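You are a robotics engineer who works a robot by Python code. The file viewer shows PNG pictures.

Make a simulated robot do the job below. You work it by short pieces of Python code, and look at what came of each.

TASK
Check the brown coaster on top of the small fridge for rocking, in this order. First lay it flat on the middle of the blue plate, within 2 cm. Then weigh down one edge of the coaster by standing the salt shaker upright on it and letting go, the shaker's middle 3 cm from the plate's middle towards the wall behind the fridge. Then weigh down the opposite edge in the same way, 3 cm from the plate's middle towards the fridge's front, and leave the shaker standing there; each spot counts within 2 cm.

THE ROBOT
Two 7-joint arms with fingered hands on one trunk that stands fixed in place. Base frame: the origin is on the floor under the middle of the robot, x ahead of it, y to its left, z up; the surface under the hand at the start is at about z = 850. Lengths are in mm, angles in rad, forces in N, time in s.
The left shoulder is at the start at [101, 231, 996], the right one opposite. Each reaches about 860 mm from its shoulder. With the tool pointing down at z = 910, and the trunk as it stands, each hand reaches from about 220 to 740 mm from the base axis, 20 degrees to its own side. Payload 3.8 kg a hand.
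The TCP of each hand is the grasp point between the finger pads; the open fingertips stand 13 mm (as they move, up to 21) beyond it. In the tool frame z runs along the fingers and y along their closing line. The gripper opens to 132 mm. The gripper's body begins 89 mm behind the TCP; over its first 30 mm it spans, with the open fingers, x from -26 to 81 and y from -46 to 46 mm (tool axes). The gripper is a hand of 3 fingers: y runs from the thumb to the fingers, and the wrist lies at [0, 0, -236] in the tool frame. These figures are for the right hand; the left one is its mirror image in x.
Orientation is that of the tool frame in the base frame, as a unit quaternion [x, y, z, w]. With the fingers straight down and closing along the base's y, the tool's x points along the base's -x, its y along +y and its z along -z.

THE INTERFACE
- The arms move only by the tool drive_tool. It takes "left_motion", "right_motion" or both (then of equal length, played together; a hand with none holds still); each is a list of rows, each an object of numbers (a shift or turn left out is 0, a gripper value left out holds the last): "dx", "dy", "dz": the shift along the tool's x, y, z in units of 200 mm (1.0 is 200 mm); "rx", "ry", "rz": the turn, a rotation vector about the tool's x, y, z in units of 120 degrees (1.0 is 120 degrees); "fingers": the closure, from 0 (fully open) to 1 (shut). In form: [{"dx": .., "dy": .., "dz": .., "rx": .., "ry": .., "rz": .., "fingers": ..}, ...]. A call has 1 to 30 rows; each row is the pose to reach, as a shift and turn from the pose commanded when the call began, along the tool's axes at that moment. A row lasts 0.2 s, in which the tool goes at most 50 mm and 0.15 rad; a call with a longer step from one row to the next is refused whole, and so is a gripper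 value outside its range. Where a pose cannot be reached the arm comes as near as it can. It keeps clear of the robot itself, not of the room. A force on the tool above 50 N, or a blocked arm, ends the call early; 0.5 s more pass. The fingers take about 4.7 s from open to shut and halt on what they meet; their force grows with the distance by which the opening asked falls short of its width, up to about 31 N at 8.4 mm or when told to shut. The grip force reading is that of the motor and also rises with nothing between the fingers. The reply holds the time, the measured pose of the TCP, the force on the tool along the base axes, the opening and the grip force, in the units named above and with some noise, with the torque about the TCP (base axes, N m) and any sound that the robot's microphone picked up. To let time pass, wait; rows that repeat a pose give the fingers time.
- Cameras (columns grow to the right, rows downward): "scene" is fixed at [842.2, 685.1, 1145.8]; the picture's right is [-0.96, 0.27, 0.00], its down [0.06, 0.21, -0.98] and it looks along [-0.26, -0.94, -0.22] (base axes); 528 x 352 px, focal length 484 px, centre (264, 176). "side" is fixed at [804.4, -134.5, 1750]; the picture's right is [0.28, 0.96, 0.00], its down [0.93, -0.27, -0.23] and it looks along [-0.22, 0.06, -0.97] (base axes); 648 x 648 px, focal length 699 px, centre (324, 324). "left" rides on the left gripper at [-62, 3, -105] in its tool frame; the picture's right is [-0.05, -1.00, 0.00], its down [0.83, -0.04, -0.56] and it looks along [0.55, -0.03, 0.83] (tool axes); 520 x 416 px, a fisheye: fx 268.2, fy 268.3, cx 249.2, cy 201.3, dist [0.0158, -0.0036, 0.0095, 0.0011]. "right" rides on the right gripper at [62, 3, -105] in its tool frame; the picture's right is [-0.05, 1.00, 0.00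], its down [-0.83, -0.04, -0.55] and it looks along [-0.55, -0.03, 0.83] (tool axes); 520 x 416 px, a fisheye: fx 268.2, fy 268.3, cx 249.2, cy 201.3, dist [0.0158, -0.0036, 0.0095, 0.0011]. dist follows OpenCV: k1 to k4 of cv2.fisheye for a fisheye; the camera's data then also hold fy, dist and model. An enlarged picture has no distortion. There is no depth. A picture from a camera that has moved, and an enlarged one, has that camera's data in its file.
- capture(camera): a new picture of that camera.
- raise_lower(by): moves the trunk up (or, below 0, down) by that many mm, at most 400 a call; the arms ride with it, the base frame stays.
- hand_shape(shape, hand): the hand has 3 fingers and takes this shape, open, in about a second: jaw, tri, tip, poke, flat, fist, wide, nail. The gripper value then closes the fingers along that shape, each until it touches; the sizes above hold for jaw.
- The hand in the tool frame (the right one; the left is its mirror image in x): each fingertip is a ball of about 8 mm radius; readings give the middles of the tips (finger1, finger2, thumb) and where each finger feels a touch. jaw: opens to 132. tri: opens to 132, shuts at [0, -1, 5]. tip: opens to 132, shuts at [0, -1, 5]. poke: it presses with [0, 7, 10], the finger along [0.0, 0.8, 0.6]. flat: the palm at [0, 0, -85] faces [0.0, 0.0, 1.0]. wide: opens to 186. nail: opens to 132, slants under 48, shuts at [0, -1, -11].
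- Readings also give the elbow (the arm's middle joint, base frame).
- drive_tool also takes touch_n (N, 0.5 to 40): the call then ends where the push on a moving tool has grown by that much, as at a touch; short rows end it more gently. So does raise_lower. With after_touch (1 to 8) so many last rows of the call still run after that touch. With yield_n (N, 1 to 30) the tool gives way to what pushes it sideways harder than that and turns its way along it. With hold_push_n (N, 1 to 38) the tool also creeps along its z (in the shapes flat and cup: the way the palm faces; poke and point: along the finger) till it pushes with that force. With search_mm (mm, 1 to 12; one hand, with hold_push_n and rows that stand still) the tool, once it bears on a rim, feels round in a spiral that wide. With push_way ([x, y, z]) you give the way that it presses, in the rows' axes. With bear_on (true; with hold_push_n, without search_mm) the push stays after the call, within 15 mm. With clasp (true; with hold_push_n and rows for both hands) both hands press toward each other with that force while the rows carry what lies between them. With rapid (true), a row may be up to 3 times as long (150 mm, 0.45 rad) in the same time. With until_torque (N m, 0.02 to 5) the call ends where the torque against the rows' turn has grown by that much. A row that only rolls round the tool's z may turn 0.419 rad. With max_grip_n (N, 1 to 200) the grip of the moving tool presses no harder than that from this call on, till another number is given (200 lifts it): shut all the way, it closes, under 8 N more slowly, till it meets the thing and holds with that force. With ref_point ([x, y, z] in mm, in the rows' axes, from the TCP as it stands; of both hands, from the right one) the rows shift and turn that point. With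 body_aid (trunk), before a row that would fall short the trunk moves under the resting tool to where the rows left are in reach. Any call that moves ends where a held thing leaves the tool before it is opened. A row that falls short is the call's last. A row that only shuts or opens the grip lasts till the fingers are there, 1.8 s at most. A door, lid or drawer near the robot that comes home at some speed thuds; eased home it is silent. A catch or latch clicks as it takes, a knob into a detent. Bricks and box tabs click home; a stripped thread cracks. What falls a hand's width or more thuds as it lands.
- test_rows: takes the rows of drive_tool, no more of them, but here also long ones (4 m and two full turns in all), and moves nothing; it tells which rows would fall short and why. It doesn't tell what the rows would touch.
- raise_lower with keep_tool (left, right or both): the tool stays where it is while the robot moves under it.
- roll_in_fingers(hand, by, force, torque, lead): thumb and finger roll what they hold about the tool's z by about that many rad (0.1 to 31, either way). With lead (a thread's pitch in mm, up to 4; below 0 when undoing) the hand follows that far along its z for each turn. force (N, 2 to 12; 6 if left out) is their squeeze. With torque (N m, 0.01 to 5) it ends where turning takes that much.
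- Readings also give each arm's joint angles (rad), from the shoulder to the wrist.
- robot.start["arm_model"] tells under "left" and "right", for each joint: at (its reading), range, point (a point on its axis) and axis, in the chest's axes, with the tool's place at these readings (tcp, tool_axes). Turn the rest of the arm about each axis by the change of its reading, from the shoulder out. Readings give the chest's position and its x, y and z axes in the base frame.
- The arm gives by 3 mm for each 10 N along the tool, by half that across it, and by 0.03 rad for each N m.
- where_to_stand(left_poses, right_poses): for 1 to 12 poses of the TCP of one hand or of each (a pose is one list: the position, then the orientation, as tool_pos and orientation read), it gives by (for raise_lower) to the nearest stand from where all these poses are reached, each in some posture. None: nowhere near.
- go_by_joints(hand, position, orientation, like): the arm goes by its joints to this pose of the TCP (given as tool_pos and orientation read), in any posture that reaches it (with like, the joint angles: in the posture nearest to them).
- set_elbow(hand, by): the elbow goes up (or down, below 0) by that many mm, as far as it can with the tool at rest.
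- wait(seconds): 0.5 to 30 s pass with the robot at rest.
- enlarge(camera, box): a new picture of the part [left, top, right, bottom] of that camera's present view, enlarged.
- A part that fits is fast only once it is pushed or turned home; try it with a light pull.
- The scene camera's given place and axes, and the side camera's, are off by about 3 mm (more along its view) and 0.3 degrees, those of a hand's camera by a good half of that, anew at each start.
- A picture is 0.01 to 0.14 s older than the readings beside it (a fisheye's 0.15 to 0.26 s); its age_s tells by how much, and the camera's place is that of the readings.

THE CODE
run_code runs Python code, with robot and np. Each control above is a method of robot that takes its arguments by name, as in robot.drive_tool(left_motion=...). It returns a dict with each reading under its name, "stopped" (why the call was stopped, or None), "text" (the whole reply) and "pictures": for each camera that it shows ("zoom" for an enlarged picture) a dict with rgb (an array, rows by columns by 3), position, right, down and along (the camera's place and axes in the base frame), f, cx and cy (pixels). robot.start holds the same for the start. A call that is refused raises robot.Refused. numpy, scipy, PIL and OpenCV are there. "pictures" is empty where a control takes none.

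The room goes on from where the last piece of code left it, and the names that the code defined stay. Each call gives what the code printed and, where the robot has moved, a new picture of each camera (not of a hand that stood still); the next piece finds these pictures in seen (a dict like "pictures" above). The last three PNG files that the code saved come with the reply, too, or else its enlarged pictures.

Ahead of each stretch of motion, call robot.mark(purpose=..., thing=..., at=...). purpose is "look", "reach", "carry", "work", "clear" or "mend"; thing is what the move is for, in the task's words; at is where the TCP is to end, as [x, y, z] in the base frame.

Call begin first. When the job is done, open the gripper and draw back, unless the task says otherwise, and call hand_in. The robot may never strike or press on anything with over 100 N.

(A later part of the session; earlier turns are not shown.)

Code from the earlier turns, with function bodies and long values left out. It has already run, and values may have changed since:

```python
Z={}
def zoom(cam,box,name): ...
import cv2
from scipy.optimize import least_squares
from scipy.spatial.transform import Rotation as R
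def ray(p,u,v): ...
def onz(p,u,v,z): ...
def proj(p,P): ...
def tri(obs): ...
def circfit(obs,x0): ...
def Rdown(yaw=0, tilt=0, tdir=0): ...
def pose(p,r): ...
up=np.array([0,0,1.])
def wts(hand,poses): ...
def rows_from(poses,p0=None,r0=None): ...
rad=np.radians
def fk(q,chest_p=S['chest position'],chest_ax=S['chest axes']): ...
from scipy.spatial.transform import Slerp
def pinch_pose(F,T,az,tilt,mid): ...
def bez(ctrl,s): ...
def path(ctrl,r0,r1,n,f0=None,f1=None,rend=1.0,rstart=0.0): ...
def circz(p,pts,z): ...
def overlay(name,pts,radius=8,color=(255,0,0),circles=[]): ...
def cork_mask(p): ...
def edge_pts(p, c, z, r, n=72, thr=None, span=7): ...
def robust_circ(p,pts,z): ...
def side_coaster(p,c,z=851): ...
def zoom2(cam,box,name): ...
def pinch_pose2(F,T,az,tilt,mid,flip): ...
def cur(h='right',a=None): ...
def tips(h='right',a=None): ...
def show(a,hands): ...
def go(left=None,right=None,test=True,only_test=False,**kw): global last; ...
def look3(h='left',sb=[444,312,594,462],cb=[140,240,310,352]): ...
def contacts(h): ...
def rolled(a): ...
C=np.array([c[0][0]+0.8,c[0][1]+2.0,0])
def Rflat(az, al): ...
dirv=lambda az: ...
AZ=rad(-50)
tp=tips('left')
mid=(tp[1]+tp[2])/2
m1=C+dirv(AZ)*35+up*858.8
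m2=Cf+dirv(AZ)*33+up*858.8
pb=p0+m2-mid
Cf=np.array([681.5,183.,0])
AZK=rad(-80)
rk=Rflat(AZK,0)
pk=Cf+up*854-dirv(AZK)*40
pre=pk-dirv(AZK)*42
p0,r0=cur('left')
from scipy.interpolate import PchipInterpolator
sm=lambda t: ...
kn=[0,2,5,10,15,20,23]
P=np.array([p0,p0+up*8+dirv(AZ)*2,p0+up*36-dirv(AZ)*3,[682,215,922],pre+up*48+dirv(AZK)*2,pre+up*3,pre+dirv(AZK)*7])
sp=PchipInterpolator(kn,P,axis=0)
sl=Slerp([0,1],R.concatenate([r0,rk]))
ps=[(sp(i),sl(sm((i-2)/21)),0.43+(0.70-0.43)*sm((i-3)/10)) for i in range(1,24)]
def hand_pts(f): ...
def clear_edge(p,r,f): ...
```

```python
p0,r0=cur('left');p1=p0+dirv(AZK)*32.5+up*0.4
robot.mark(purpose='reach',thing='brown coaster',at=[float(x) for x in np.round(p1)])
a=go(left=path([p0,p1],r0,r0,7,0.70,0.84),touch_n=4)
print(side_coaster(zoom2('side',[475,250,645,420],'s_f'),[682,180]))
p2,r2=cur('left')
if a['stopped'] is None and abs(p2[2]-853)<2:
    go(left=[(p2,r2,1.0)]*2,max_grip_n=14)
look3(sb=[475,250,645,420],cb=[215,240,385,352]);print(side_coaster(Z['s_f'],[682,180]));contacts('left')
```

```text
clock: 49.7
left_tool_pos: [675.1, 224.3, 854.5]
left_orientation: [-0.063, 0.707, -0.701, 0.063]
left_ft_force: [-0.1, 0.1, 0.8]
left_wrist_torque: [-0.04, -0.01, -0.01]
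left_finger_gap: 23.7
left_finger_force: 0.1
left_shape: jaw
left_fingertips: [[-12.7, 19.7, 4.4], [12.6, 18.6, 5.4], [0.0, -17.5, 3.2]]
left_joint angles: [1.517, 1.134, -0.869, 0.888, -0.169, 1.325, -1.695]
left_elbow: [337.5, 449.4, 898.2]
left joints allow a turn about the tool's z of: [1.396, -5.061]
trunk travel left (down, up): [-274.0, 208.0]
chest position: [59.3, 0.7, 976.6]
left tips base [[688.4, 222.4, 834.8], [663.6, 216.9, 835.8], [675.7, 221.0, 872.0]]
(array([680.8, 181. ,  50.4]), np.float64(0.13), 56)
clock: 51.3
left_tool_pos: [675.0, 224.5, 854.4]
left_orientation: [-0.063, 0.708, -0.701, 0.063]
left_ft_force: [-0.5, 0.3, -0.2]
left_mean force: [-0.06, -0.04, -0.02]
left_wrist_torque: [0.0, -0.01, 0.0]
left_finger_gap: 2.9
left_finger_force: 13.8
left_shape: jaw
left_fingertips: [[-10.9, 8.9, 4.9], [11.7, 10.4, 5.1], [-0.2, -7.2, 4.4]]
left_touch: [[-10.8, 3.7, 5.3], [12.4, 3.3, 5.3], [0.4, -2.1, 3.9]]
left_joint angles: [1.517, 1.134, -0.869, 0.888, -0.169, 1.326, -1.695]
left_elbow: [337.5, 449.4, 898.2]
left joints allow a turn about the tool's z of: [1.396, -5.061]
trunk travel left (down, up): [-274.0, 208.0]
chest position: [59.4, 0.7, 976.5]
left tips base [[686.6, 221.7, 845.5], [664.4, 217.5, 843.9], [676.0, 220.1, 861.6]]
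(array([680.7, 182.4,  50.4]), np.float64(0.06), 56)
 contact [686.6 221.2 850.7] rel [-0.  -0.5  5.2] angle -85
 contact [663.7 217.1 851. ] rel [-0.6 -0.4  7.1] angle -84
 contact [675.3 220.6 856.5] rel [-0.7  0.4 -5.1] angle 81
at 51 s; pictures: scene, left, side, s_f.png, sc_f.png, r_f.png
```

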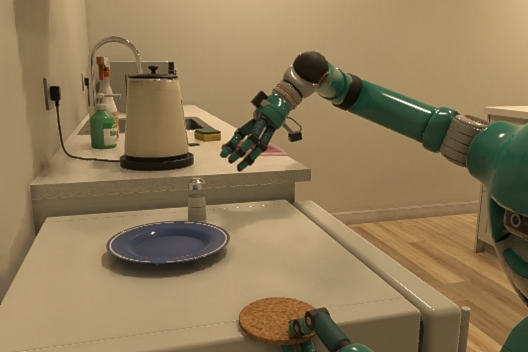

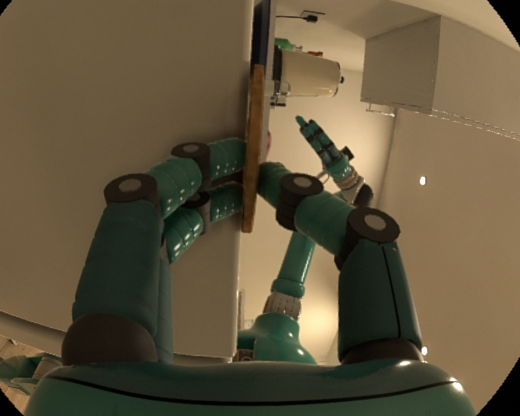

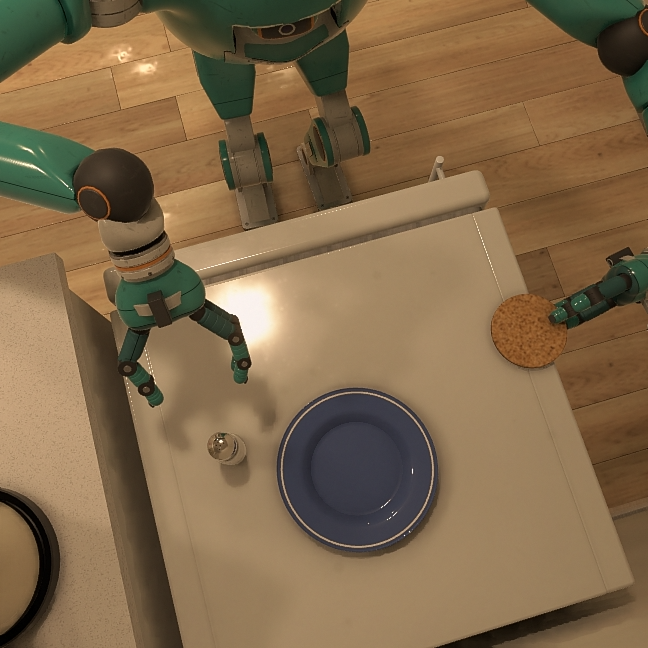

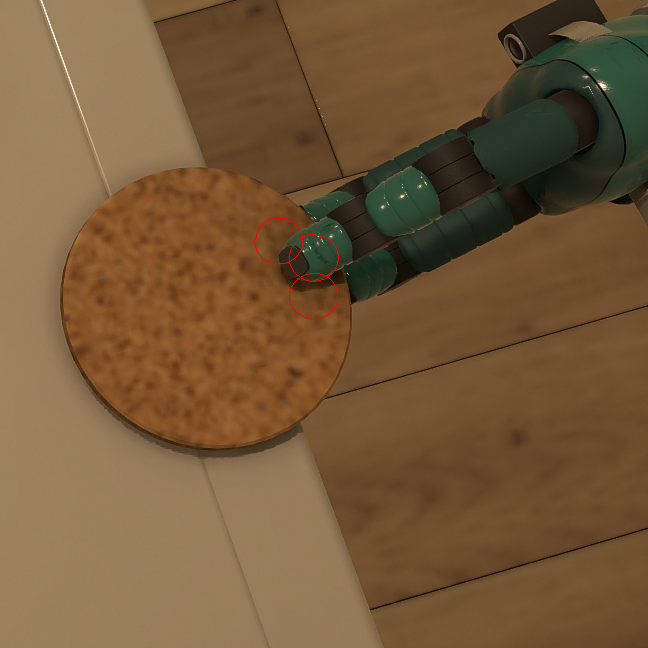

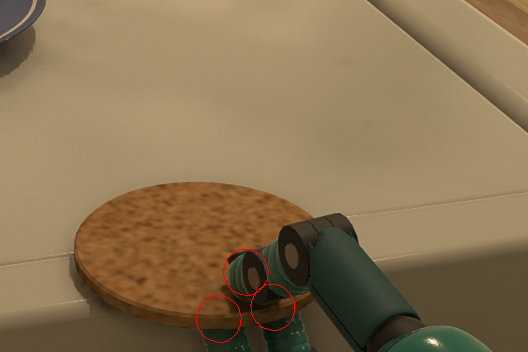

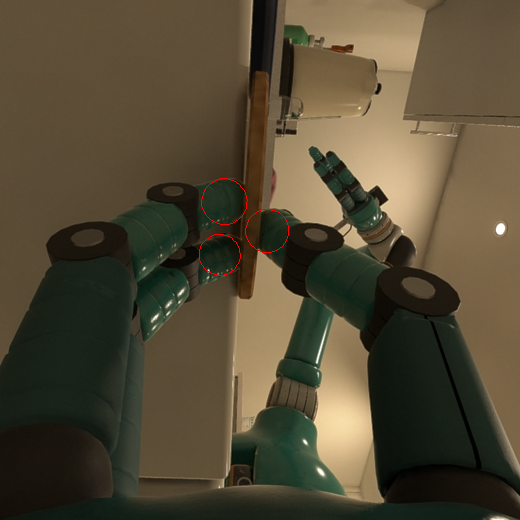

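```python
p0,r0=cur('left')
def on_tool_x(p,u,v,x,h='left'):
    pp,rr=cur(h);o,d=ray(p,u,v);o=rr.inv().apply(o-pp);d=rr.inv().apply(d);return o+d*(x-o[0])/d[0]
print(on_tool_x(Z['r_f'],172,191,-22),on_tool_x(Z['r_f'],87,237,-23),on_tool_x(Z['r_f'],312,235,-11),on_tool_x(Z['r_f'],418,284,-12))
PL=np.array([788.,-85.,0]);FLOOR=855.5
def plate_h(r): return np.interp(r,[0,58,66,74,94,101,101.01,500],[855.5,855.5,859.5,865,869,870,850,850])
rr_=np.linspace(0,140,561);hh_=plate_h(rr_)
def clear_plate(W,rad_):
    out=[]
    for w,q in zip(W,rad_):
        r=np.hypot(*(w[:2]-PL[:2]));out.append(round(float(min(np.min(np.hypot(rr_-r,hh_-w[2])),w[2]-850)-q),1))
    return out
k1=on_tool_x(Z['r_f'],172,191,-22);k2=on_tool_x(Z['r_f'],87,237,-23)
LOW=np.array([[12,10,5,8],[17,21,8,1],[20,k1[1]+1,k1[2],9.5],[20,k2[1]+1,k2[2],10.5],[12,k2[1]*.7+9,k2[2]*.7-26,11],[0,22,-112,26]])
AZP=rad(-32)
for al in [22,25,28,31,34]:
    rp=Rflat(AZP,rad(al));pp=PL+dirv(AZP)*52+up*FLOOR-rp.apply([1.4,3.7,92.6])
    print(al,np.round(pp),clear_plate(pp+rp.apply(LOW[:,:3]),LOW[:,3]))
```

```text
[-22.          23.10698374 -13.91955137] [-23.          35.65218968 -43.0944731 ] [-11.         -18.81518175 -16.40596244] [-12.         -40.90501846 -40.31875382]
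22 [761. -67. 894.] [19.0, 14.7, 9.3, -2.7, 2.5, 36.8]
25 [763. -68. 898.] [23.3, 19.1, 14.5, 4.6, 10.4, 42.4]
28 [765. -69. 902.] [27.6, 23.4, 19.9, 11.9, 18.3, 48.8]
31 [767. -70. 906.] [31.7, 27.7, 25.3, 19.2, 26.1, 55.6]
34 [769. -72. 910.] [35.8, 32.0, 30.7, 26.4, 33.9, 62.9]
at 51 s; pictures: none, as the robot has not moved
```

```python
AL=rad(27)
rp=Rflat(AZP,AL);pp=PL+dirv(AZP)*52+up*FLOOR-rp.apply([1.4,3.7,92.6])
p0,r0=cur('left')
kn=[0,2,6,11,16,20,24]
P=np.array([p0,p0+up*8,p0+[4,-4,58],[712,125,945],[752,-15,950],pp+up*36+[-1,3,0],pp+up*12])
sp=PchipInterpolator([-1]+kn+[25],np.vstack([P[:1],P,P[-1:]]),axis=0);sl=Slerp([0,1],R.concatenate([r0,rp]))
ps=[(sp(i),sl(sm((i-3)/18))) for i in range(1,25)]
ring=np.array([[1.4+50*np.sin(a),3.7,42.6+50*np.cos(a),0] for a in np.linspace(0,2*np.pi,16,endpoint=False)])
def cl(p,r):
    H=np.vstack([LOW,LOW*[-1,1,1,1],ring]);W=p+r.apply(H[:,:3]);o=[]
    for w,q in zip(W,H[:,3]):
        o.append(np.hypot(w[1]-203,max(w[2]-850,0))-q if w[1]>203 else clear_plate([w],[q])[0])
    return round(min(o))
cs=[cl(*q) for q in ps];print(cs)
robot.mark(purpose='carry',thing='brown coaster',at=[float(x) for x in np.round(pp)])
if min(cs[5:])>=8:
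    go(left=ps)
    look3(sb=[270,365,460,555],cb=[100,180,270,293]);contacts('left')
```

```text
[2, 7, 10, 17, 30, 38, 43, 46, 46, 51, 56, 52, 49, 51, 52, 52, 51, 47, 42, 36, 30, 22, 15, 12]
clock: 56.4
left_tool_pos: [762.1, -68.0, 912.7]
left_orientation: [-0.413, 0.746, -0.458, 0.251]
left_ft_force: [0.0, 0.3, 0.1]
left_wrist_torque: [-0.01, 0.03, 0.02]
left_finger_gap: 2.9
left_finger_force: 13.8
left_shape: jaw
left_fingertips: [[-10.9, 8.9, 4.9], [11.7, 10.4, 5.1], [-0.4, -7.7, 2.9]]
left_touch: [[-11.5, 3.9, 5.2], [11.9, 3.6, 5.0], [0.2, -1.5, 3.8]]
left_joint angles: [2.826, 0.496, -2.552, 1.368, -0.009, -0.159, -0.361]
left_elbow: [370.2, 186.9, 1170.7]
left joints allow a turn about the tool's z of: [2.618, -6.283]
trunk travel left (down, up): [-274.0, 208.0]
chest position: [59.1, 0.4, 977.1]
left tips base [[768.2, -59.0, 902.5], [755.7, -77.8, 901.2], [767.5, -70.9, 918.2]]
 contact [770.6 -59.8 906.8] rel [ 2.5 -0.8  4.3] angle -59
 contact [758.1 -79.6 907.3] rel [ 2.4 -1.7  6.1] angle -64
 contact [765.4 -70.3 912.3] rel [-2.   0.5 -5.9] angle 70
at 56 s; pictures: scene, left, side, s_f.png, sc_f.png, r_f.png
```

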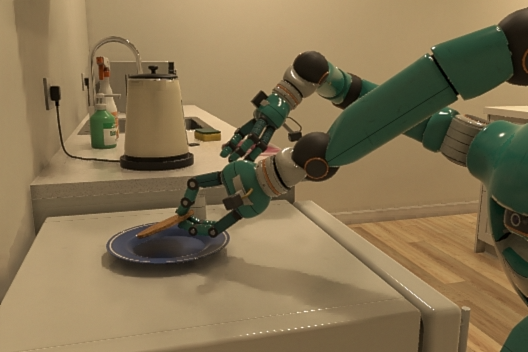

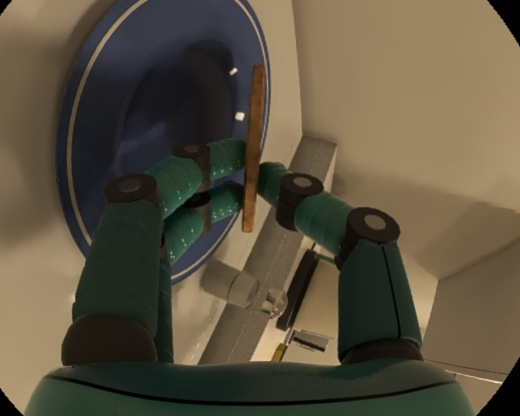

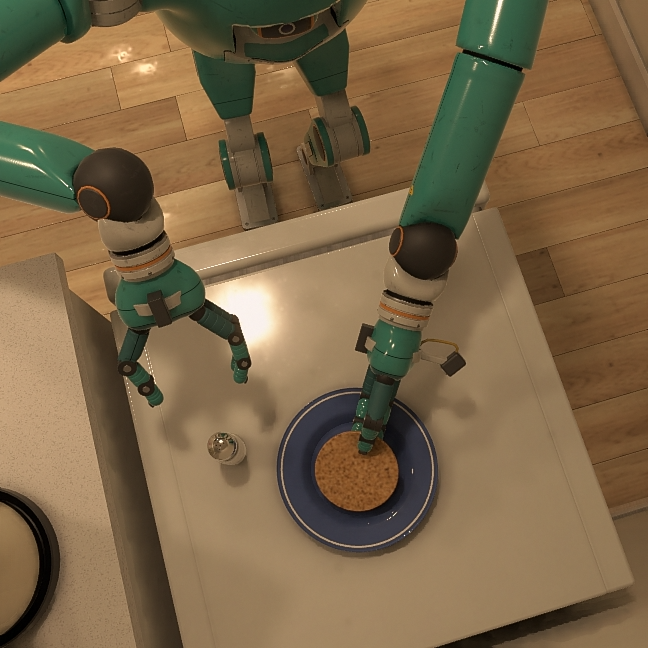

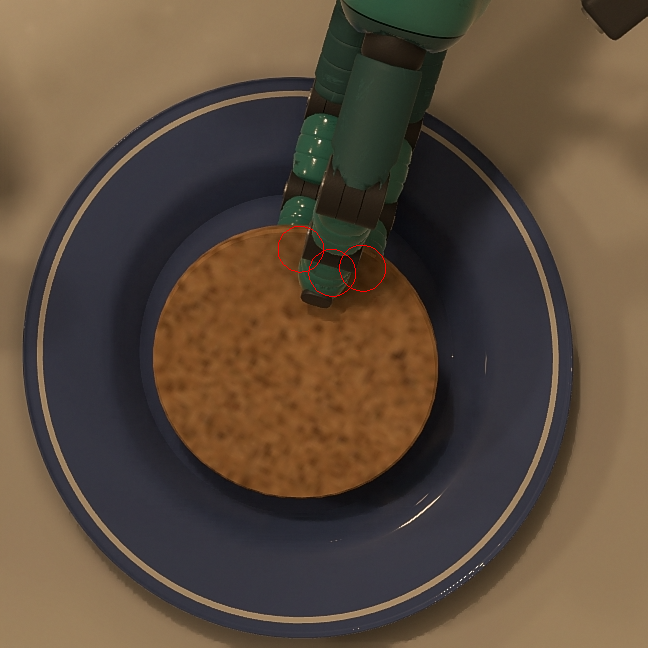

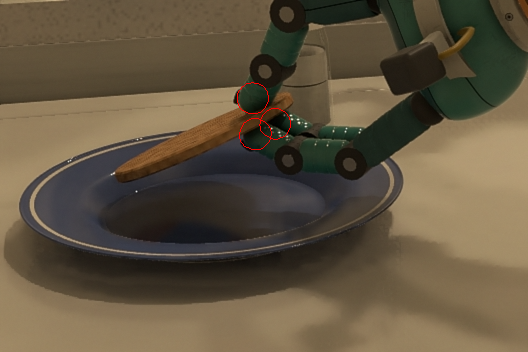

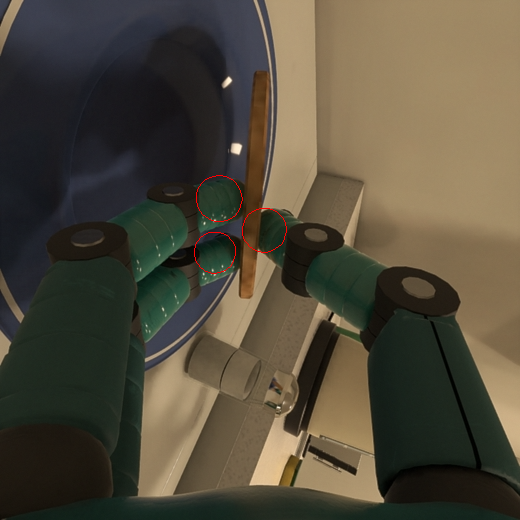

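```python
def disc_pts(c,az,al,roll=0):
    r=Rflat(az,al)*R.from_euler('z',roll);a=np.linspace(0,2*np.pi,120,endpoint=False)
    P=[np.stack([q*np.sin(a),np.full_like(a,y),q*np.cos(a)],1) for q,y in[(49.2,-3),(50,-2.2),(50,2.2),(49.2,3)]]
    return c+r.apply(np.vstack(P)),r
def sil_res(p,W,pts):
    h=cv2.convexHull(proj(p,W).astype(np.float32));sc=np.linalg.norm(W.mean(0)-p['position'])/p['f']
    return [cv2.pointPolygonTest(h,(float(u),float(v)),True)*sc for u,v in pts]
def outline(p,box,excl):
    im=p['rgb'].astype(float);m=((im[...,0]-im[...,2])>0.55*im[...,0])&(im[...,0]>45)
    mm=np.zeros_like(m);mm[box[1]:box[3],box[0]:box[2]]=m[box[1]:box[3],box[0]:box[2]]
    cs,_=cv2.findContours(mm.astype(np.uint8),cv2.RETR_EXTERNAL,cv2.CHAIN_APPROX_NONE);c=max(cs,key=len)[:,0]+0.5
    return [q for q in c[::8] if not excl(*q)]
o1=outline(Z['s_f'],[140,210,450,510],lambda u,v:u>285 and v<325);o2=outline(Z['sc_f'],[105,85,300,190],lambda u,v:u>228)
f=lambda x:sil_res(Z['s_f'],disc_pts(x[:3],AZP,x[3],x[4])[0],o1)+sil_res(Z['sc_f'],disc_pts(x[:3],AZP,x[3],x[4])[0],o2)
s=least_squares(f,[794,-90,890,AL,0.01],diff_step=[1e-4,1e-3,1e-4,1e-2,.3],loss='soft_l1')
W,rr=disc_pts(s.x[:3],AZP,s.x[3],s.x[4]);low=W[W[:,2].argmin()]
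far=s.x[:3]+rr.apply([0,3,50]);d=far-[787.5,-86.8,852.9]
print(np.round(s.x[:3],1),np.degrees(s.x[3:]),np.std(s.fun));print('far edge: along',d@dirv(AZP),'left',d@dirv(AZP+np.pi/2),'above',d[2],low)
```

```text
[792.7 -90.6 893.1] [25.80699351  0.89527708] 0.3336845111664124
far edge: along 50.14090290237193 left -0.42409106715063805 above 15.738721255797145 [ 827.7557185  -115.49057382  868.98012735]
at 56 s; pictures: none, as the robot has not moved
```

```python
p0,r0=cur('left');AL=rad(29);rp=Rflat(AZP,AL)
p1=p0+dirv(AZP)*4-up*13.8
go(left=path([p0,p1],r0,rp,7),touch_n=2.5)
look3(sb=[270,365,460,555],cb=[100,180,270,293]);contacts('left')
def fit_disc(x0,ex1,ex2):
    o1=outline(Z['s_f'],[120,170,480,540],ex1);o2=outline(Z['sc_f'],[80,85,340,270],ex2)
    f=lambda x:sil_res(Z['s_f'],disc_pts(x[:3],AZP,x[3]-1,x[4]-1)[0],o1)+sil_res(Z['sc_f'],disc_pts(x[:3],AZP,x[3]-1,x[4]-1)[0],o2)
    s=least_squares(f,np.array(x0)+[0,0,0,1,1],diff_step=[1e-4,1e-3,1e-4,3e-3,3e-3],loss='soft_l1');x=s.x-[0,0,0,1,1]
    W,rr=disc_pts(x[:3],AZP,x[3],x[4]);d=x[:3]+rr.apply([0,3,50])-[787.5,-86.8,852.9]
    print(np.round(x[:3],1),np.round(np.degrees(x[3:]),1),round(np.std(s.fun),2),'far edge: along',round(d@dirv(AZP),1),'left',round(d@dirv(AZP+np.pi/2),1),'above',round(d[2],1));return x
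fit_disc([794,-90,880,AL,0],lambda u,v:u>280 and v<335,lambda u,v:u>222)
```

```text
clock: 58.3
left_tool_pos: [766.1, -70.2, 899.6]
left_orientation: [-0.418, 0.753, -0.446, 0.243]
left_ft_force: [-1.1, -0.2, -1.6]
left_wrist_torque: [0.0, 0.02, -0.01]
left_finger_gap: 2.9
left_finger_force: 14.1
left_shape: jaw
left_fingertips: [[-10.9, 8.9, 4.9], [11.7, 10.4, 5.1], [-0.4, -7.7, 2.9]]
left_touch: [[-10.4, 4.0, 4.8], [12.1, 4.2, 5.2], [-0.1, -2.9, 4.4]]
left_joint angles: [2.801, 0.469, -2.562, 1.323, 0.002, -0.113, -0.358]
left_elbow: [374.7, 177.7, 1162.2]
left joints allow a turn about the tool's z of: [2.618, -6.283]
trunk travel left (down, up): [-274.0, 208.0]
chest position: [59.1, 0.4, 977.1]
left tips base [[771.8, -61.0, 889.4], [759.3, -79.9, 888.1], [771.6, -73.2, 904.9]]
 contact [773.5 -62.6 893.7] rel [ 1.7 -1.6  4.3] angle -62
 contact [761.8 -81.8 893.5] rel [ 2.4 -2.   5.4] angle -60
 contact [770.6 -72.9 900. ] rel [-1.   0.3 -4.9] angle 78
[795.9 -92.5 877.4] [27.9  0.9] 0.67 far edge: along 52.9 left -0.3 above -1.6
at 58 s; pictures: scene, left, side, s_f.png, sc_f.png, r_f.png
```

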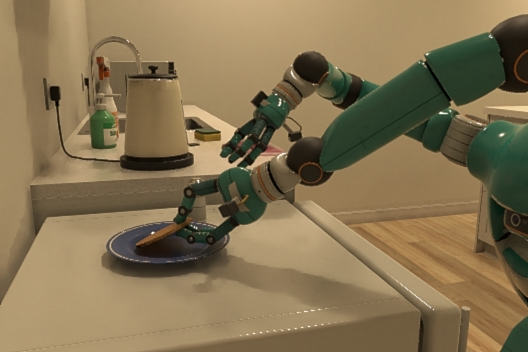

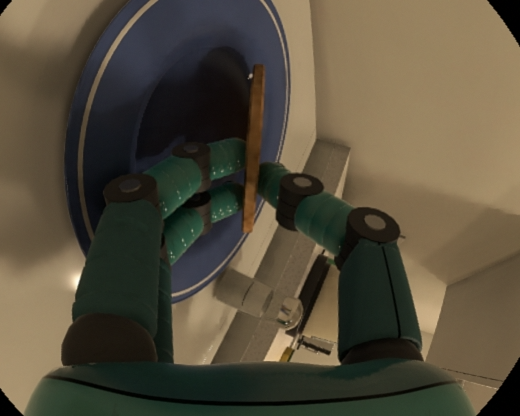

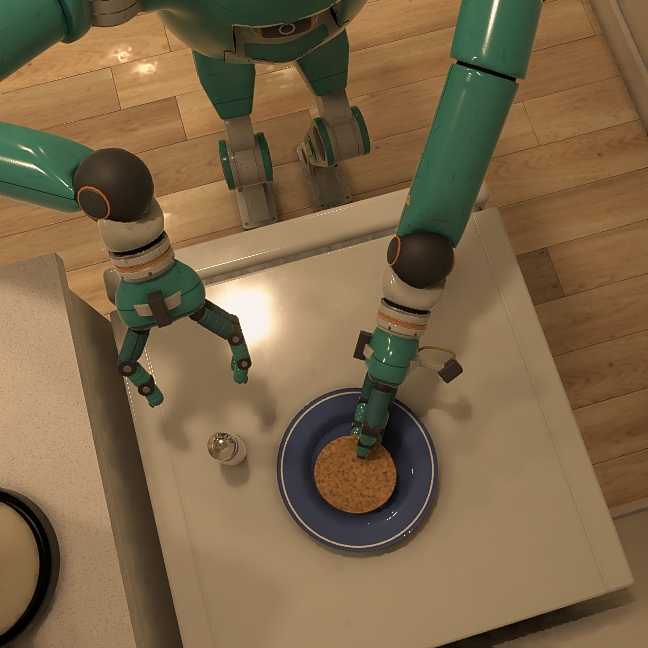

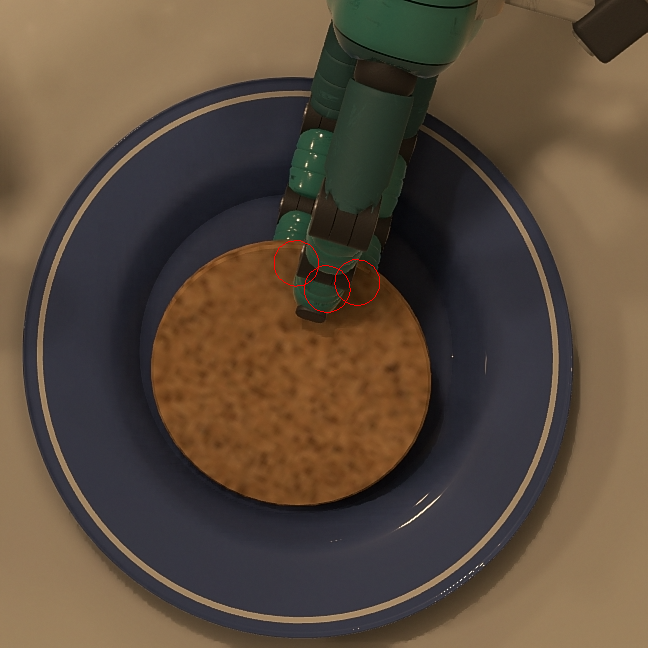

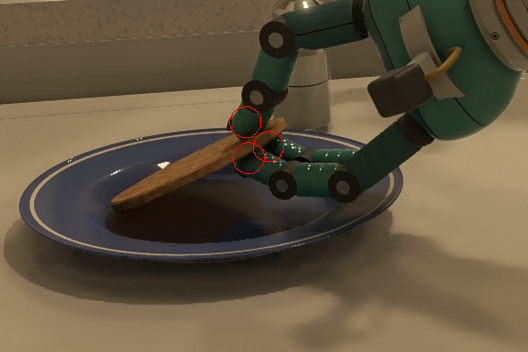

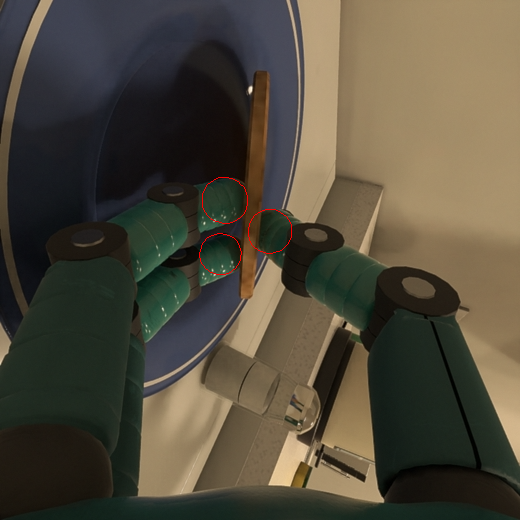

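```python
p0,r0=cur('left');tp=tips('left');L0=(tp[0]+tp[1])/2
ps=[];cs=[]
n=14
for i in range(1,n+1):
    f=0.96-0.12*min(i/4,1);g=9.7+(18.6-9.7)*min(i/4,1)
    al=rad(29+19*sm(i/n*1.15));r=Rflat(AZP,al)
    L=L0-dirv(AZP)*35*sm((i-3)/(n-3))-up*9.5*sm((i-2)/(n-3))
    p=L-r.apply([0,g,5]);ps.append((p,r,f))
    H=LOW.copy();H[:3,1]+=g-10;H[3:5,1]+=(g-10)*0.7
    cs.append(min(clear_plate(p+r.apply(H[:,:3]),H[:,3])))
print(cs)
robot.mark(purpose='clear',thing='brown coaster',at=[float(x) for x in np.round(ps[-1][0])])
if min(cs)>5:
    go(left=ps)
    look3(sb=[270,365,460,555],cb=[100,180,270,293]);contacts('left')
```

```text
[11.7, 13.3, 15.1, 16.8, 17.5, 16.2, 14.1, 12.2, 10.8, 9.5, 8.3, 7.0, 5.6, 5.2]
clock: 63.2
left_tool_pos: [745.3, -58.0, 897.1]
left_orientation: [-0.452, 0.816, -0.314, 0.175]
left_ft_force: [-0.2, -0.8, -0.2]
left_wrist_torque: [-0.01, 0.02, 0.02]
left_finger_gap: 20.6
left_finger_force: 0.1
left_shape: jaw
left_fingertips: [[-12.2, 18.1, 6.4], [12.0, 17.6, 5.2], [0.4, -19.8, 4.2]]
left_joint angles: [2.503, 0.672, -1.791, 1.157, 1.71, -0.759, -2.611]
left_elbow: [409.1, 247.9, 1098.9]
left joints allow a turn about the tool's z of: [0.349, -6.109]
trunk travel left (down, up): [-274.0, 208.0]
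chest position: [59.0, 0.4, 977.6]
left tips base [[744.0, -42.8, 880.2], [730.8, -63.1, 881.4], [759.9, -67.6, 907.3]]
at 63 s; pictures: scene, left, side, s_f.png, sc_f.png, r_f.png
```

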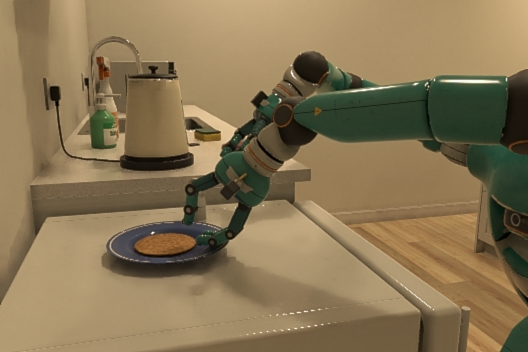

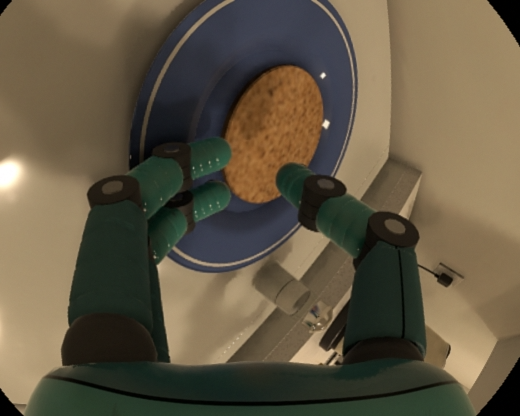

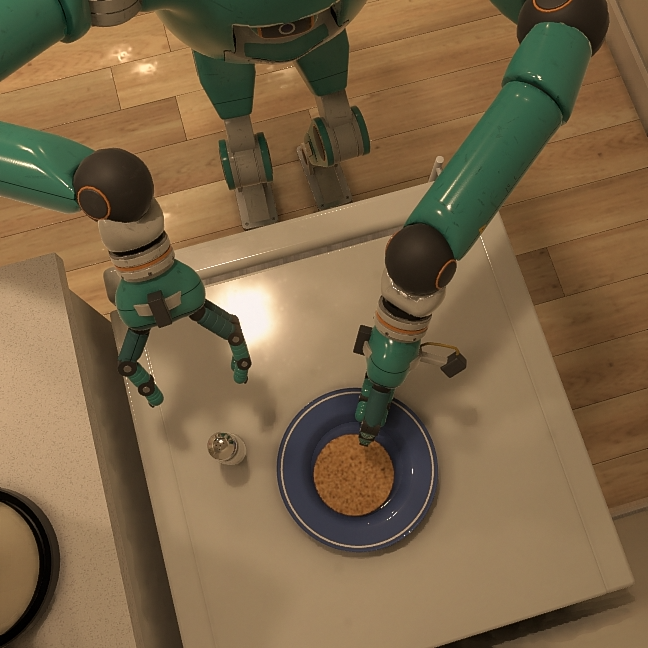

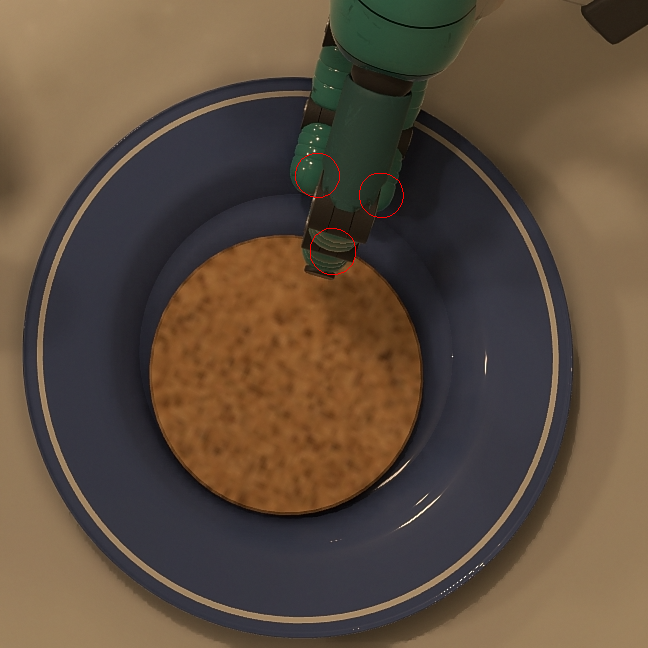

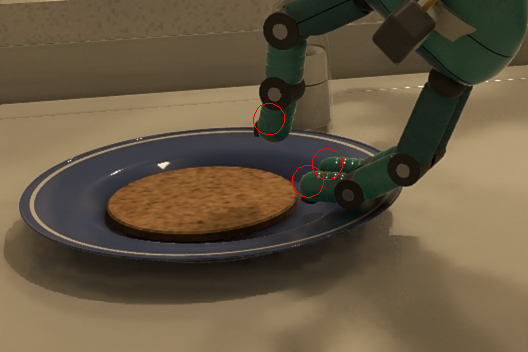

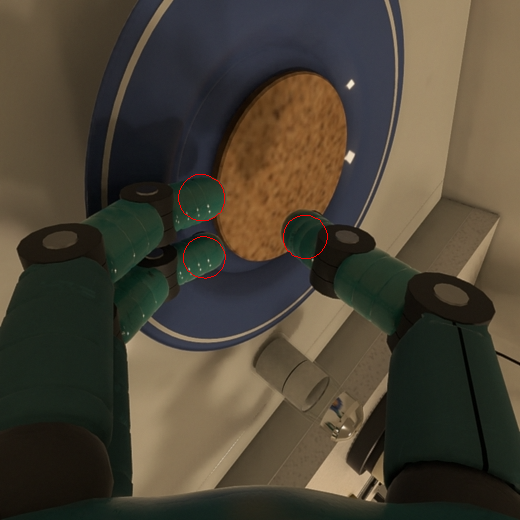

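```python
x=fit_disc([793,-91,857,0,0],lambda u,v:300<u<370 and v<300,lambda u,v:u>292 or v>225)
print('offset from plate middle',x[:2]-[787.5,-86.8],side_coaster(Z['s_f'],[793,-91],857))
ps_=zoom2('right',[190,45,320,175],'r_sh');print({k:v for k,v in ps_.items() if k!='rgb'})
ax_=[(721.5,-233.5,z,r) for z,r in [(850,20.5),(876,19),(897,18.5),(911,16),(926,17),(936.5,7)]]
overlay('r_sh',[],circles=ax_);overlay('scene_shaker',[],circles=ax_)
zoom2('side',[175,395,283,503],'side_shaker');overlay('side_shaker',[],circles=ax_)
```

```text
[794.7 -92.9 857.3] [1.9 3.1] 0.45 far edge: along 59.2 left -1.2 above -0.3
Traceback (most recent call last):
  File "code42", line 3, in <module>
    print('offset from plate middle',x[:2]-[787.5,-86.8],side_coaster(Z['s_f'],[793,-91],857))
                                                         ~~~~~~~~~~~~^^^^^^^^^^^^^^^^^^^^^^^^
  File "code14", line 24, in side_coaster
    e=edge_pts(p,c,z,50);x=robust_circ(p,e[:,1:],z);c=x[0]
                                         ~^^^^^^
IndexError: too many indices for array: array is 1-dimensional, but 2 were indexed
at 63 s; pictures: none, as the robot has not moved
```

```python
zoom2('scene',[125,220,215,275],'sc_c');overlay('sc_c',[],circles=[(794.7,-92.9,859.5,49.3)])
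zoom2('left',[205,50,345,215],'l_c');overlay('l_c',[],circles=[(795,-91.5,861.5,49.3)])
ps_=zoom2('right',[190,45,320,175],'r_sh');print({k:v for k,v in ps_.items() if k!='rgb'})
ax_=[(721.5,-233.5,z,r) for z,r in [(850,20.5),(876,19),(897,18.5),(911,16),(926,17),(936.5,7)]]
overlay('r_sh',[],circles=ax_)
```

```text
{'position': array([ 534.6, -238.8, 1007.2]), 'right': array([-0.0153,  0.9992,  0.0371]), 'down': array([ 0.2026, -0.0333,  0.9787]), 'along': array([ 0.9791,  0.0225, -0.2019]), 'f': 906.5, 'cx': 236.1, 'cy': 608.8, 'age_s': 0.223}
at 63 s; pictures: sc_c.png, l_c.png, r_sh.png
```

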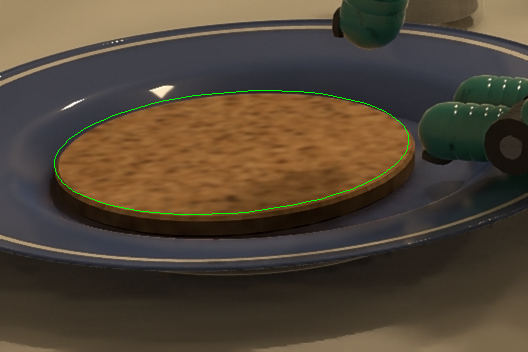

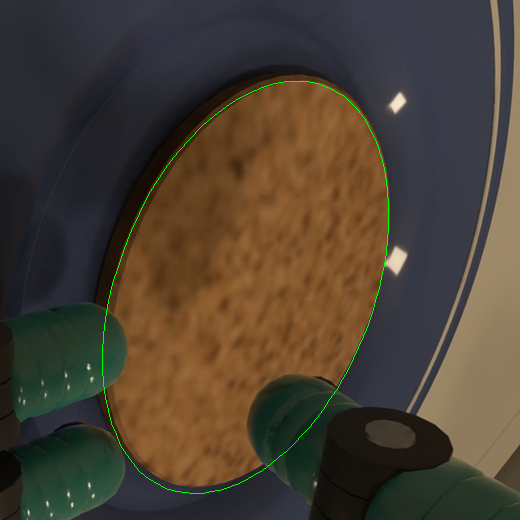

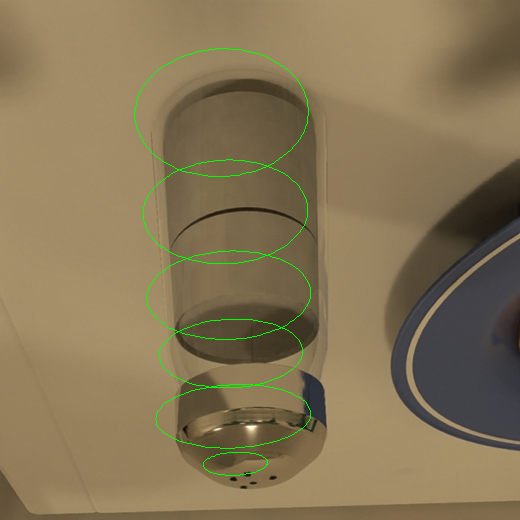

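```python
SH=np.array([722.5,-232.5,0]);TS=rad(48)
rs=Rdown(rad(5),TS,rad(5));pg=SH+up*890-rs.apply([0,-0.3,4.6])
pr0,rr0=cur('right');pl0,rl0=cur('left')
n=14
pl1=np.array([600,170,1010.])
L=path([pl0,pl0+[-25,16,55],pl1+[50,-90,0],pl1],rl0,Rflat(rad(-20),rad(50)),n)
L=[(p,r,0.84-0.44*min(max((i-2)/11,0),1)) for i,(p,r,_) in enumerate(L)]
Rr=path([pr0,pg-rs.apply([0,0,50]),pg],rr0,rs,n-3,0.40,0.52);Rr=[(pr0,rr0,0.40)]*3+Rr
robot.mark(purpose='reach',thing='salt shaker',at=[float(x) for x in np.round(pg)])
go(left=L,right=Rr)
def shaker_circles(x,y,zb): return [(x,y,zb+h,r) for h,r in [(0,20.5),(47,18.5),(76,17),(86.5,7)]]
def looks(x,y,zb,sb=[165,360,445,560],cb=[105,150,275,275]):
    zoom2('side',sb,'s_f');overlay('s_f',tips('right'))
    zoom2('scene',cb,'sc_f');overlay('sc_f',[],circles=shaker_circles(x-0.8,y-2,zb-2.3))
    zoom2('right',[130,70,370,330],'r_f');overlay('r_f',tips('right'))
looks(*SH[:2],850)
```

```text
clock: 66.5
left_tool_pos: [599.9, 170.5, 1009.9]
left_orientation: [-0.538, 0.771, -0.279, 0.197]
left_ft_force: [0.2, 0.0, 0.5]
left_wrist_torque: [-0.01, -0.03, -0.02]
left_finger_gap: 78.0
left_finger_force: 0.1
left_shape: jaw
left_fingertips: [[-12.2, 47.0, 5.8], [11.6, 46.9, 6.4], [0.2, -46.8, 4.1]]
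left_joint angles: [2.635, 1.452, -1.531, 1.916, 1.621, -1.204, -2.398]
left_elbow: [287.4, 460.2, 1128.6]
right_tool_pos: [718.6, -233.1, 894.7]
right_orientation: [-0.041, 0.913, 0.015, 0.406]
right_ft_force: [0.0, 0.5, -0.2]
right_wrist_torque: [0.01, -0.01, -0.01]
right_finger_gap: 64.4
right_finger_force: 0.1
right_shape: tip
right_fingertips: [[11.6, 39.4, 5.8], [-11.4, 39.6, 4.9], [-0.8, -41.0, 5.0]]
right_joint angles: [2.175, 1.365, -1.414, 1.754, -2.033, 1.012, 2.562]
right_elbow: [330.7, -458.1, 1048.3]
left joints allow a turn about the tool's z of: [0.524, -5.411]
right joints allow a turn about the tool's z of: [0.524, -5.76]
trunk travel left (down, up): [-274.0, 208.0]
chest position: [59.1, 0.4, 976.7]
left tips base [[573.8, 193.2, 975.3], [566.0, 170.7, 974.8], [636.0, 157.0, 1036.8]]
right tips base [[711.7, -194.2, 882.0], [726.4, -192.6, 899.6], [726.4, -273.6, 892.2]]
at 66 s; pictures: scene, right, left, side, s_f.png, sc_f.png, r_f.png
```

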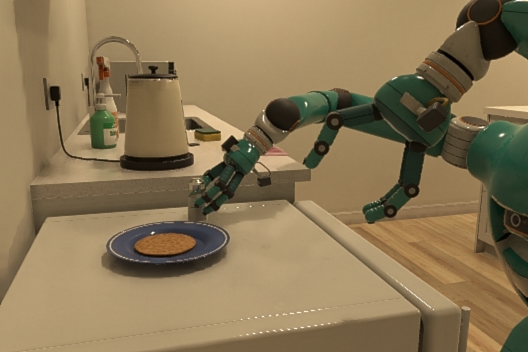

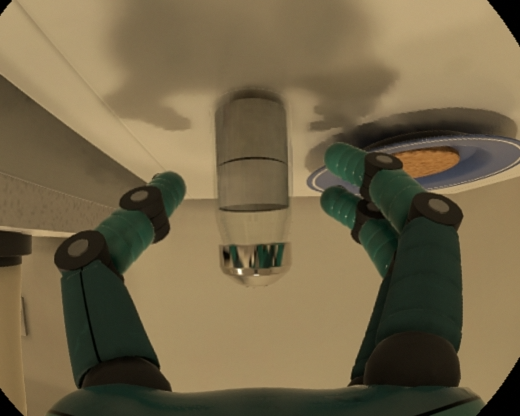

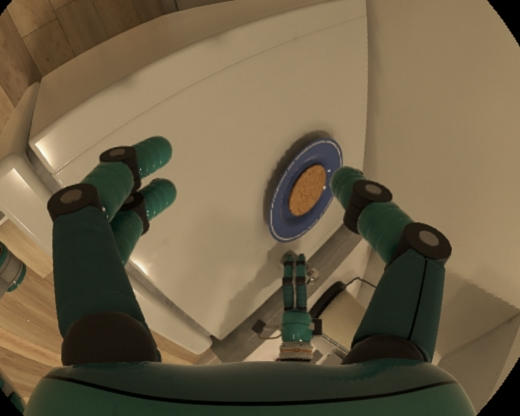

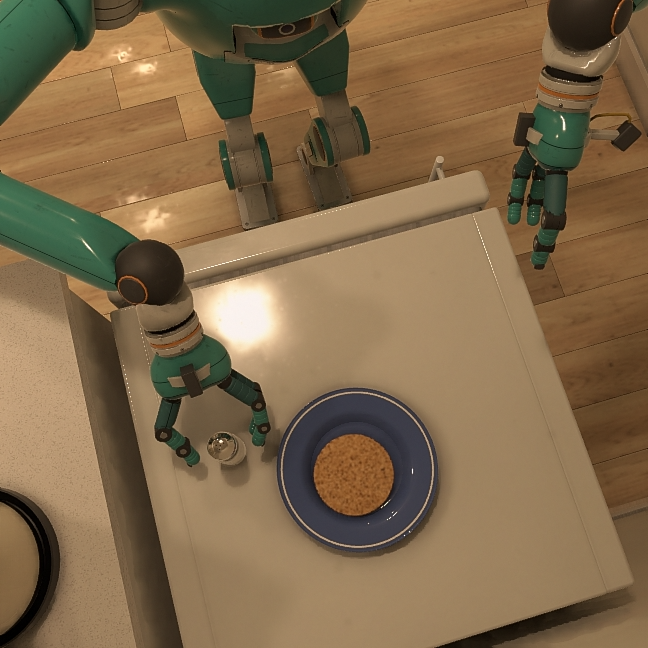

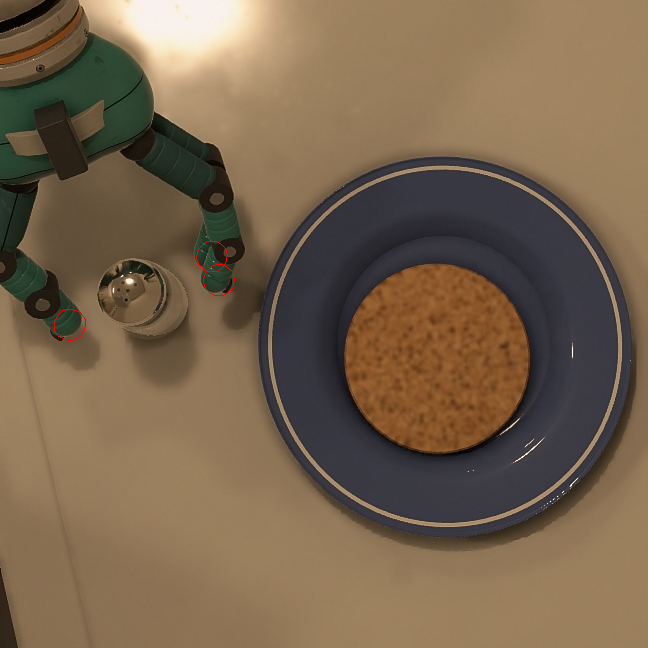

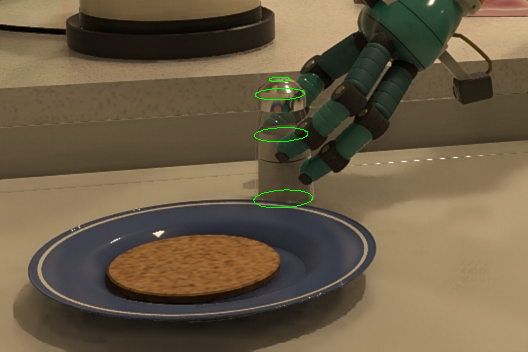

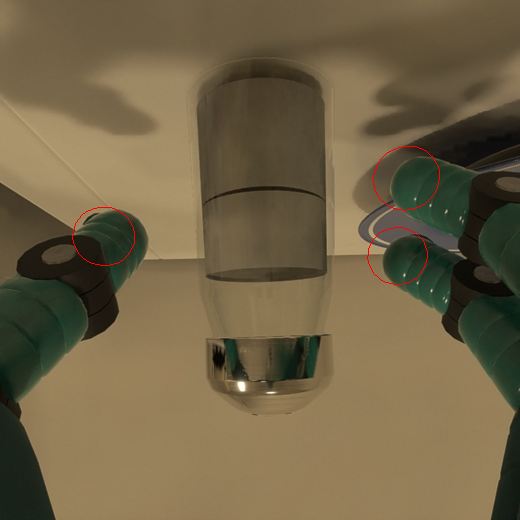

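```python
p0,r0=cur('right')
go(right=[(p0,r0,0.85)]*2,max_grip_n=10)
looks(*SH[:2],850);contacts('right');Zg=dict(Z)
```

```text
clock: 67.8
right_tool_pos: [718.6, -233.3, 894.2]
right_orientation: [-0.04, 0.913, 0.015, 0.406]
right_ft_force: [0.6, 0.2, -0.5]
right_mean force: [0.04, 0.1, 0.29]
right_wrist_torque: [-0.03, 0.0, 0.01]
right_finger_gap: 34.4
right_finger_force: 10.2
right_shape: tip
right_fingertips: [[12.1, 24.3, 4.4], [-11.9, 24.8, 4.7], [-0.4, -23.8, 3.1]]
right_touch: [[9.9, 19.4, 5.7], [-9.7, 19.2, 2.5], [-0.7, -19.1, 4.0]]
right_joint angles: [2.175, 1.365, -1.414, 1.754, -2.033, 1.012, 2.562]
right_elbow: [328.9, -455.6, 1049.1]
right joints allow a turn about the tool's z of: [0.524, -5.76]
trunk travel left (down, up): [-274.0, 208.0]
chest position: [59.2, 0.4, 976.7]
right tips base [[711.7, -209.6, 882.1], [727.9, -207.6, 899.8], [723.2, -256.8, 892.5]]
 contact [ 714.6 -214.2  882.9] rel [ 2.8 -4.7  0.8] angle -8
 contact [ 725.3 -213.4  899.6] rel [-2.6 -5.8 -0.1] angle 1
 contact [ 723.7 -252.   892.1] rel [ 0.5  4.8 -0.4] angle 5
at 68 s; pictures: scene, right, side, s_f.png, sc_f.png, r_f.png
```

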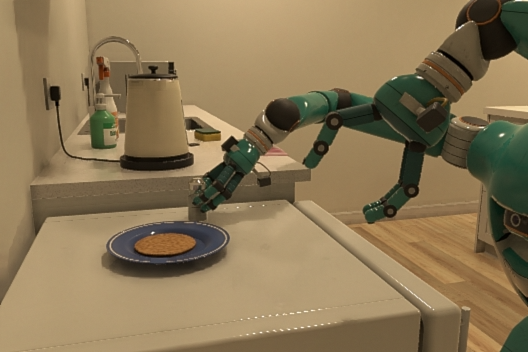

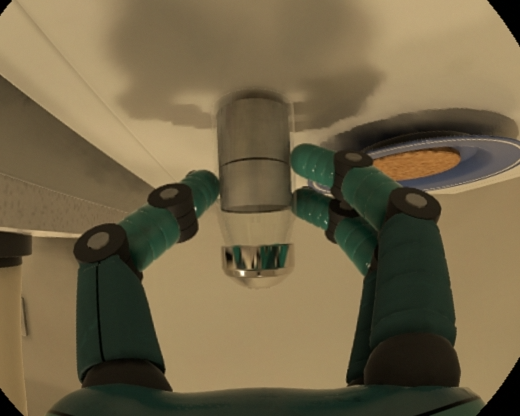

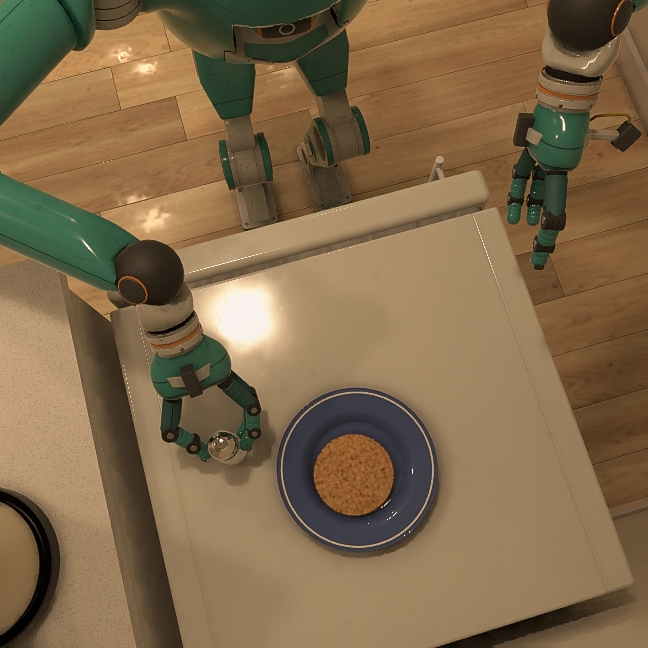

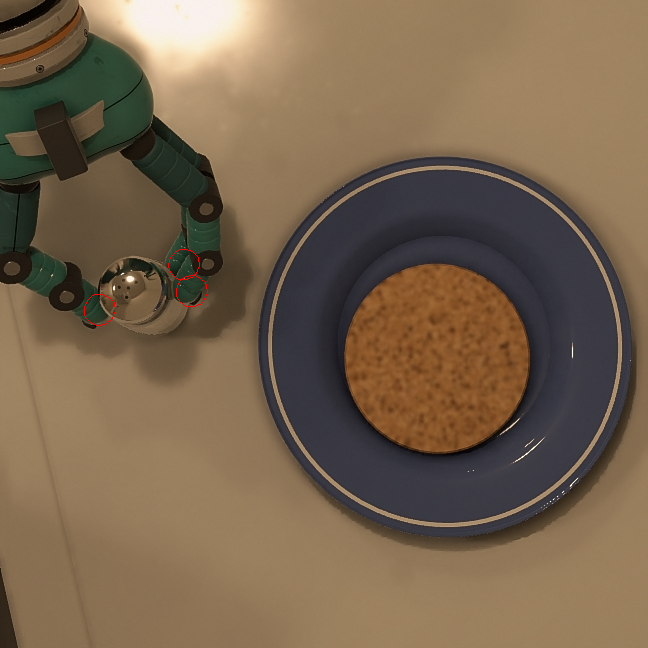

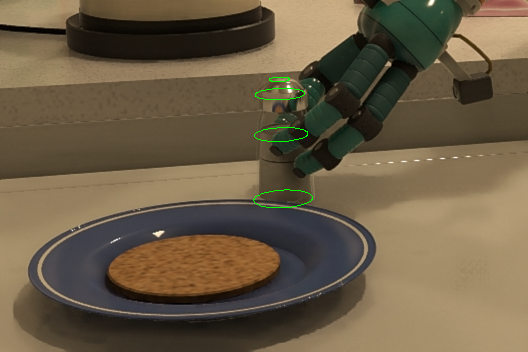

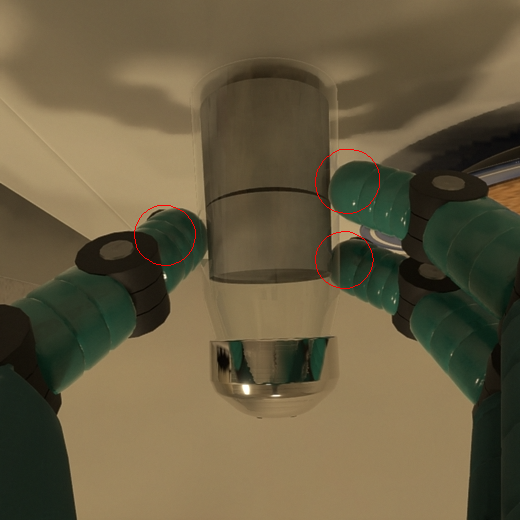

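```python
p0,r0=cur('right');base_t=r0.inv().apply(np.array([721.5,-233,850])-p0)
PL=np.array([788.,-85.7,0]);ZC=861.5
r1=R.from_euler('z',rad(5))*r0
pA=PL+[30,0,ZC]-r1.apply(base_t)
kn=[0,2,5,9,13,17]
P=np.array([p0,p0+up*10,p0+[4,6,46],[765,-165,952],[pA[0]-6,pA[1]-10,944],pA+up*10])
sp=PchipInterpolator([-1]+kn+[18],np.vstack([P[:1],P,P[-1:]]),axis=0);sl=Slerp([0,1],R.concatenate([r0,r1]))
robot.mark(purpose='carry',thing='salt shaker',at=[float(x) for x in np.round(pA)])
go(right=[(sp(i),sl(sm((i-3)/11))) for i in range(1,18)])
def held_base(): p,r=cur('right');return p+r.apply(base_t)
print(held_base());looks(*held_base(),sb=[270,375,450,555],cb=[95,160,245,270]);contacts('right')
```

```text
clock: 71.5
right_tool_pos: [814.5, -85.9, 916.1]
right_orientation: [-0.079, 0.91, 0.032, 0.406]
right_ft_force: [0.4, -0.6, -0.8]
right_wrist_torque: [0.04, 0.04, -0.05]
right_finger_gap: 34.6
right_finger_force: 10.0
right_shape: tip
right_fingertips: [[12.1, 24.3, 4.4], [-12.2, 24.2, 4.1], [-0.4, -23.8, 3.1]]
right_touch: [[9.9, 18.0, 5.9], [-10.4, 19.1, 3.1], [0.6, -18.7, 4.1]]
right_joint angles: [2.278, 0.838, -1.415, 1.143, -1.946, 0.993, 2.363]
right_elbow: [415.3, -309.6, 1046.7]
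right joints allow a turn about the tool's z of: [0.698, -5.411]
trunk travel left (down, up): [-274.0, 208.0]
chest position: [58.9, -0.4, 976.7]
right tips base [[805.6, -62.8, 904.0], [821.4, -60.1, 922.3], [821.1, -108.9, 914.5]]
[817.46407989 -85.37355248 871.90636829]
 contact [809.3 -68.6 904.7] rel [ 3.6 -5.8  0.7] angle -6
 contact [820.4 -65.5 921.7] rel [-1.1 -5.4 -0.6] angle 7
 contact [ 820.3 -103.9  913. ] rel [-0.8  5.  -1.4] angle 16
at 72 s; pictures: scene, right, side, s_f.png, sc_f.png, r_f.png
```

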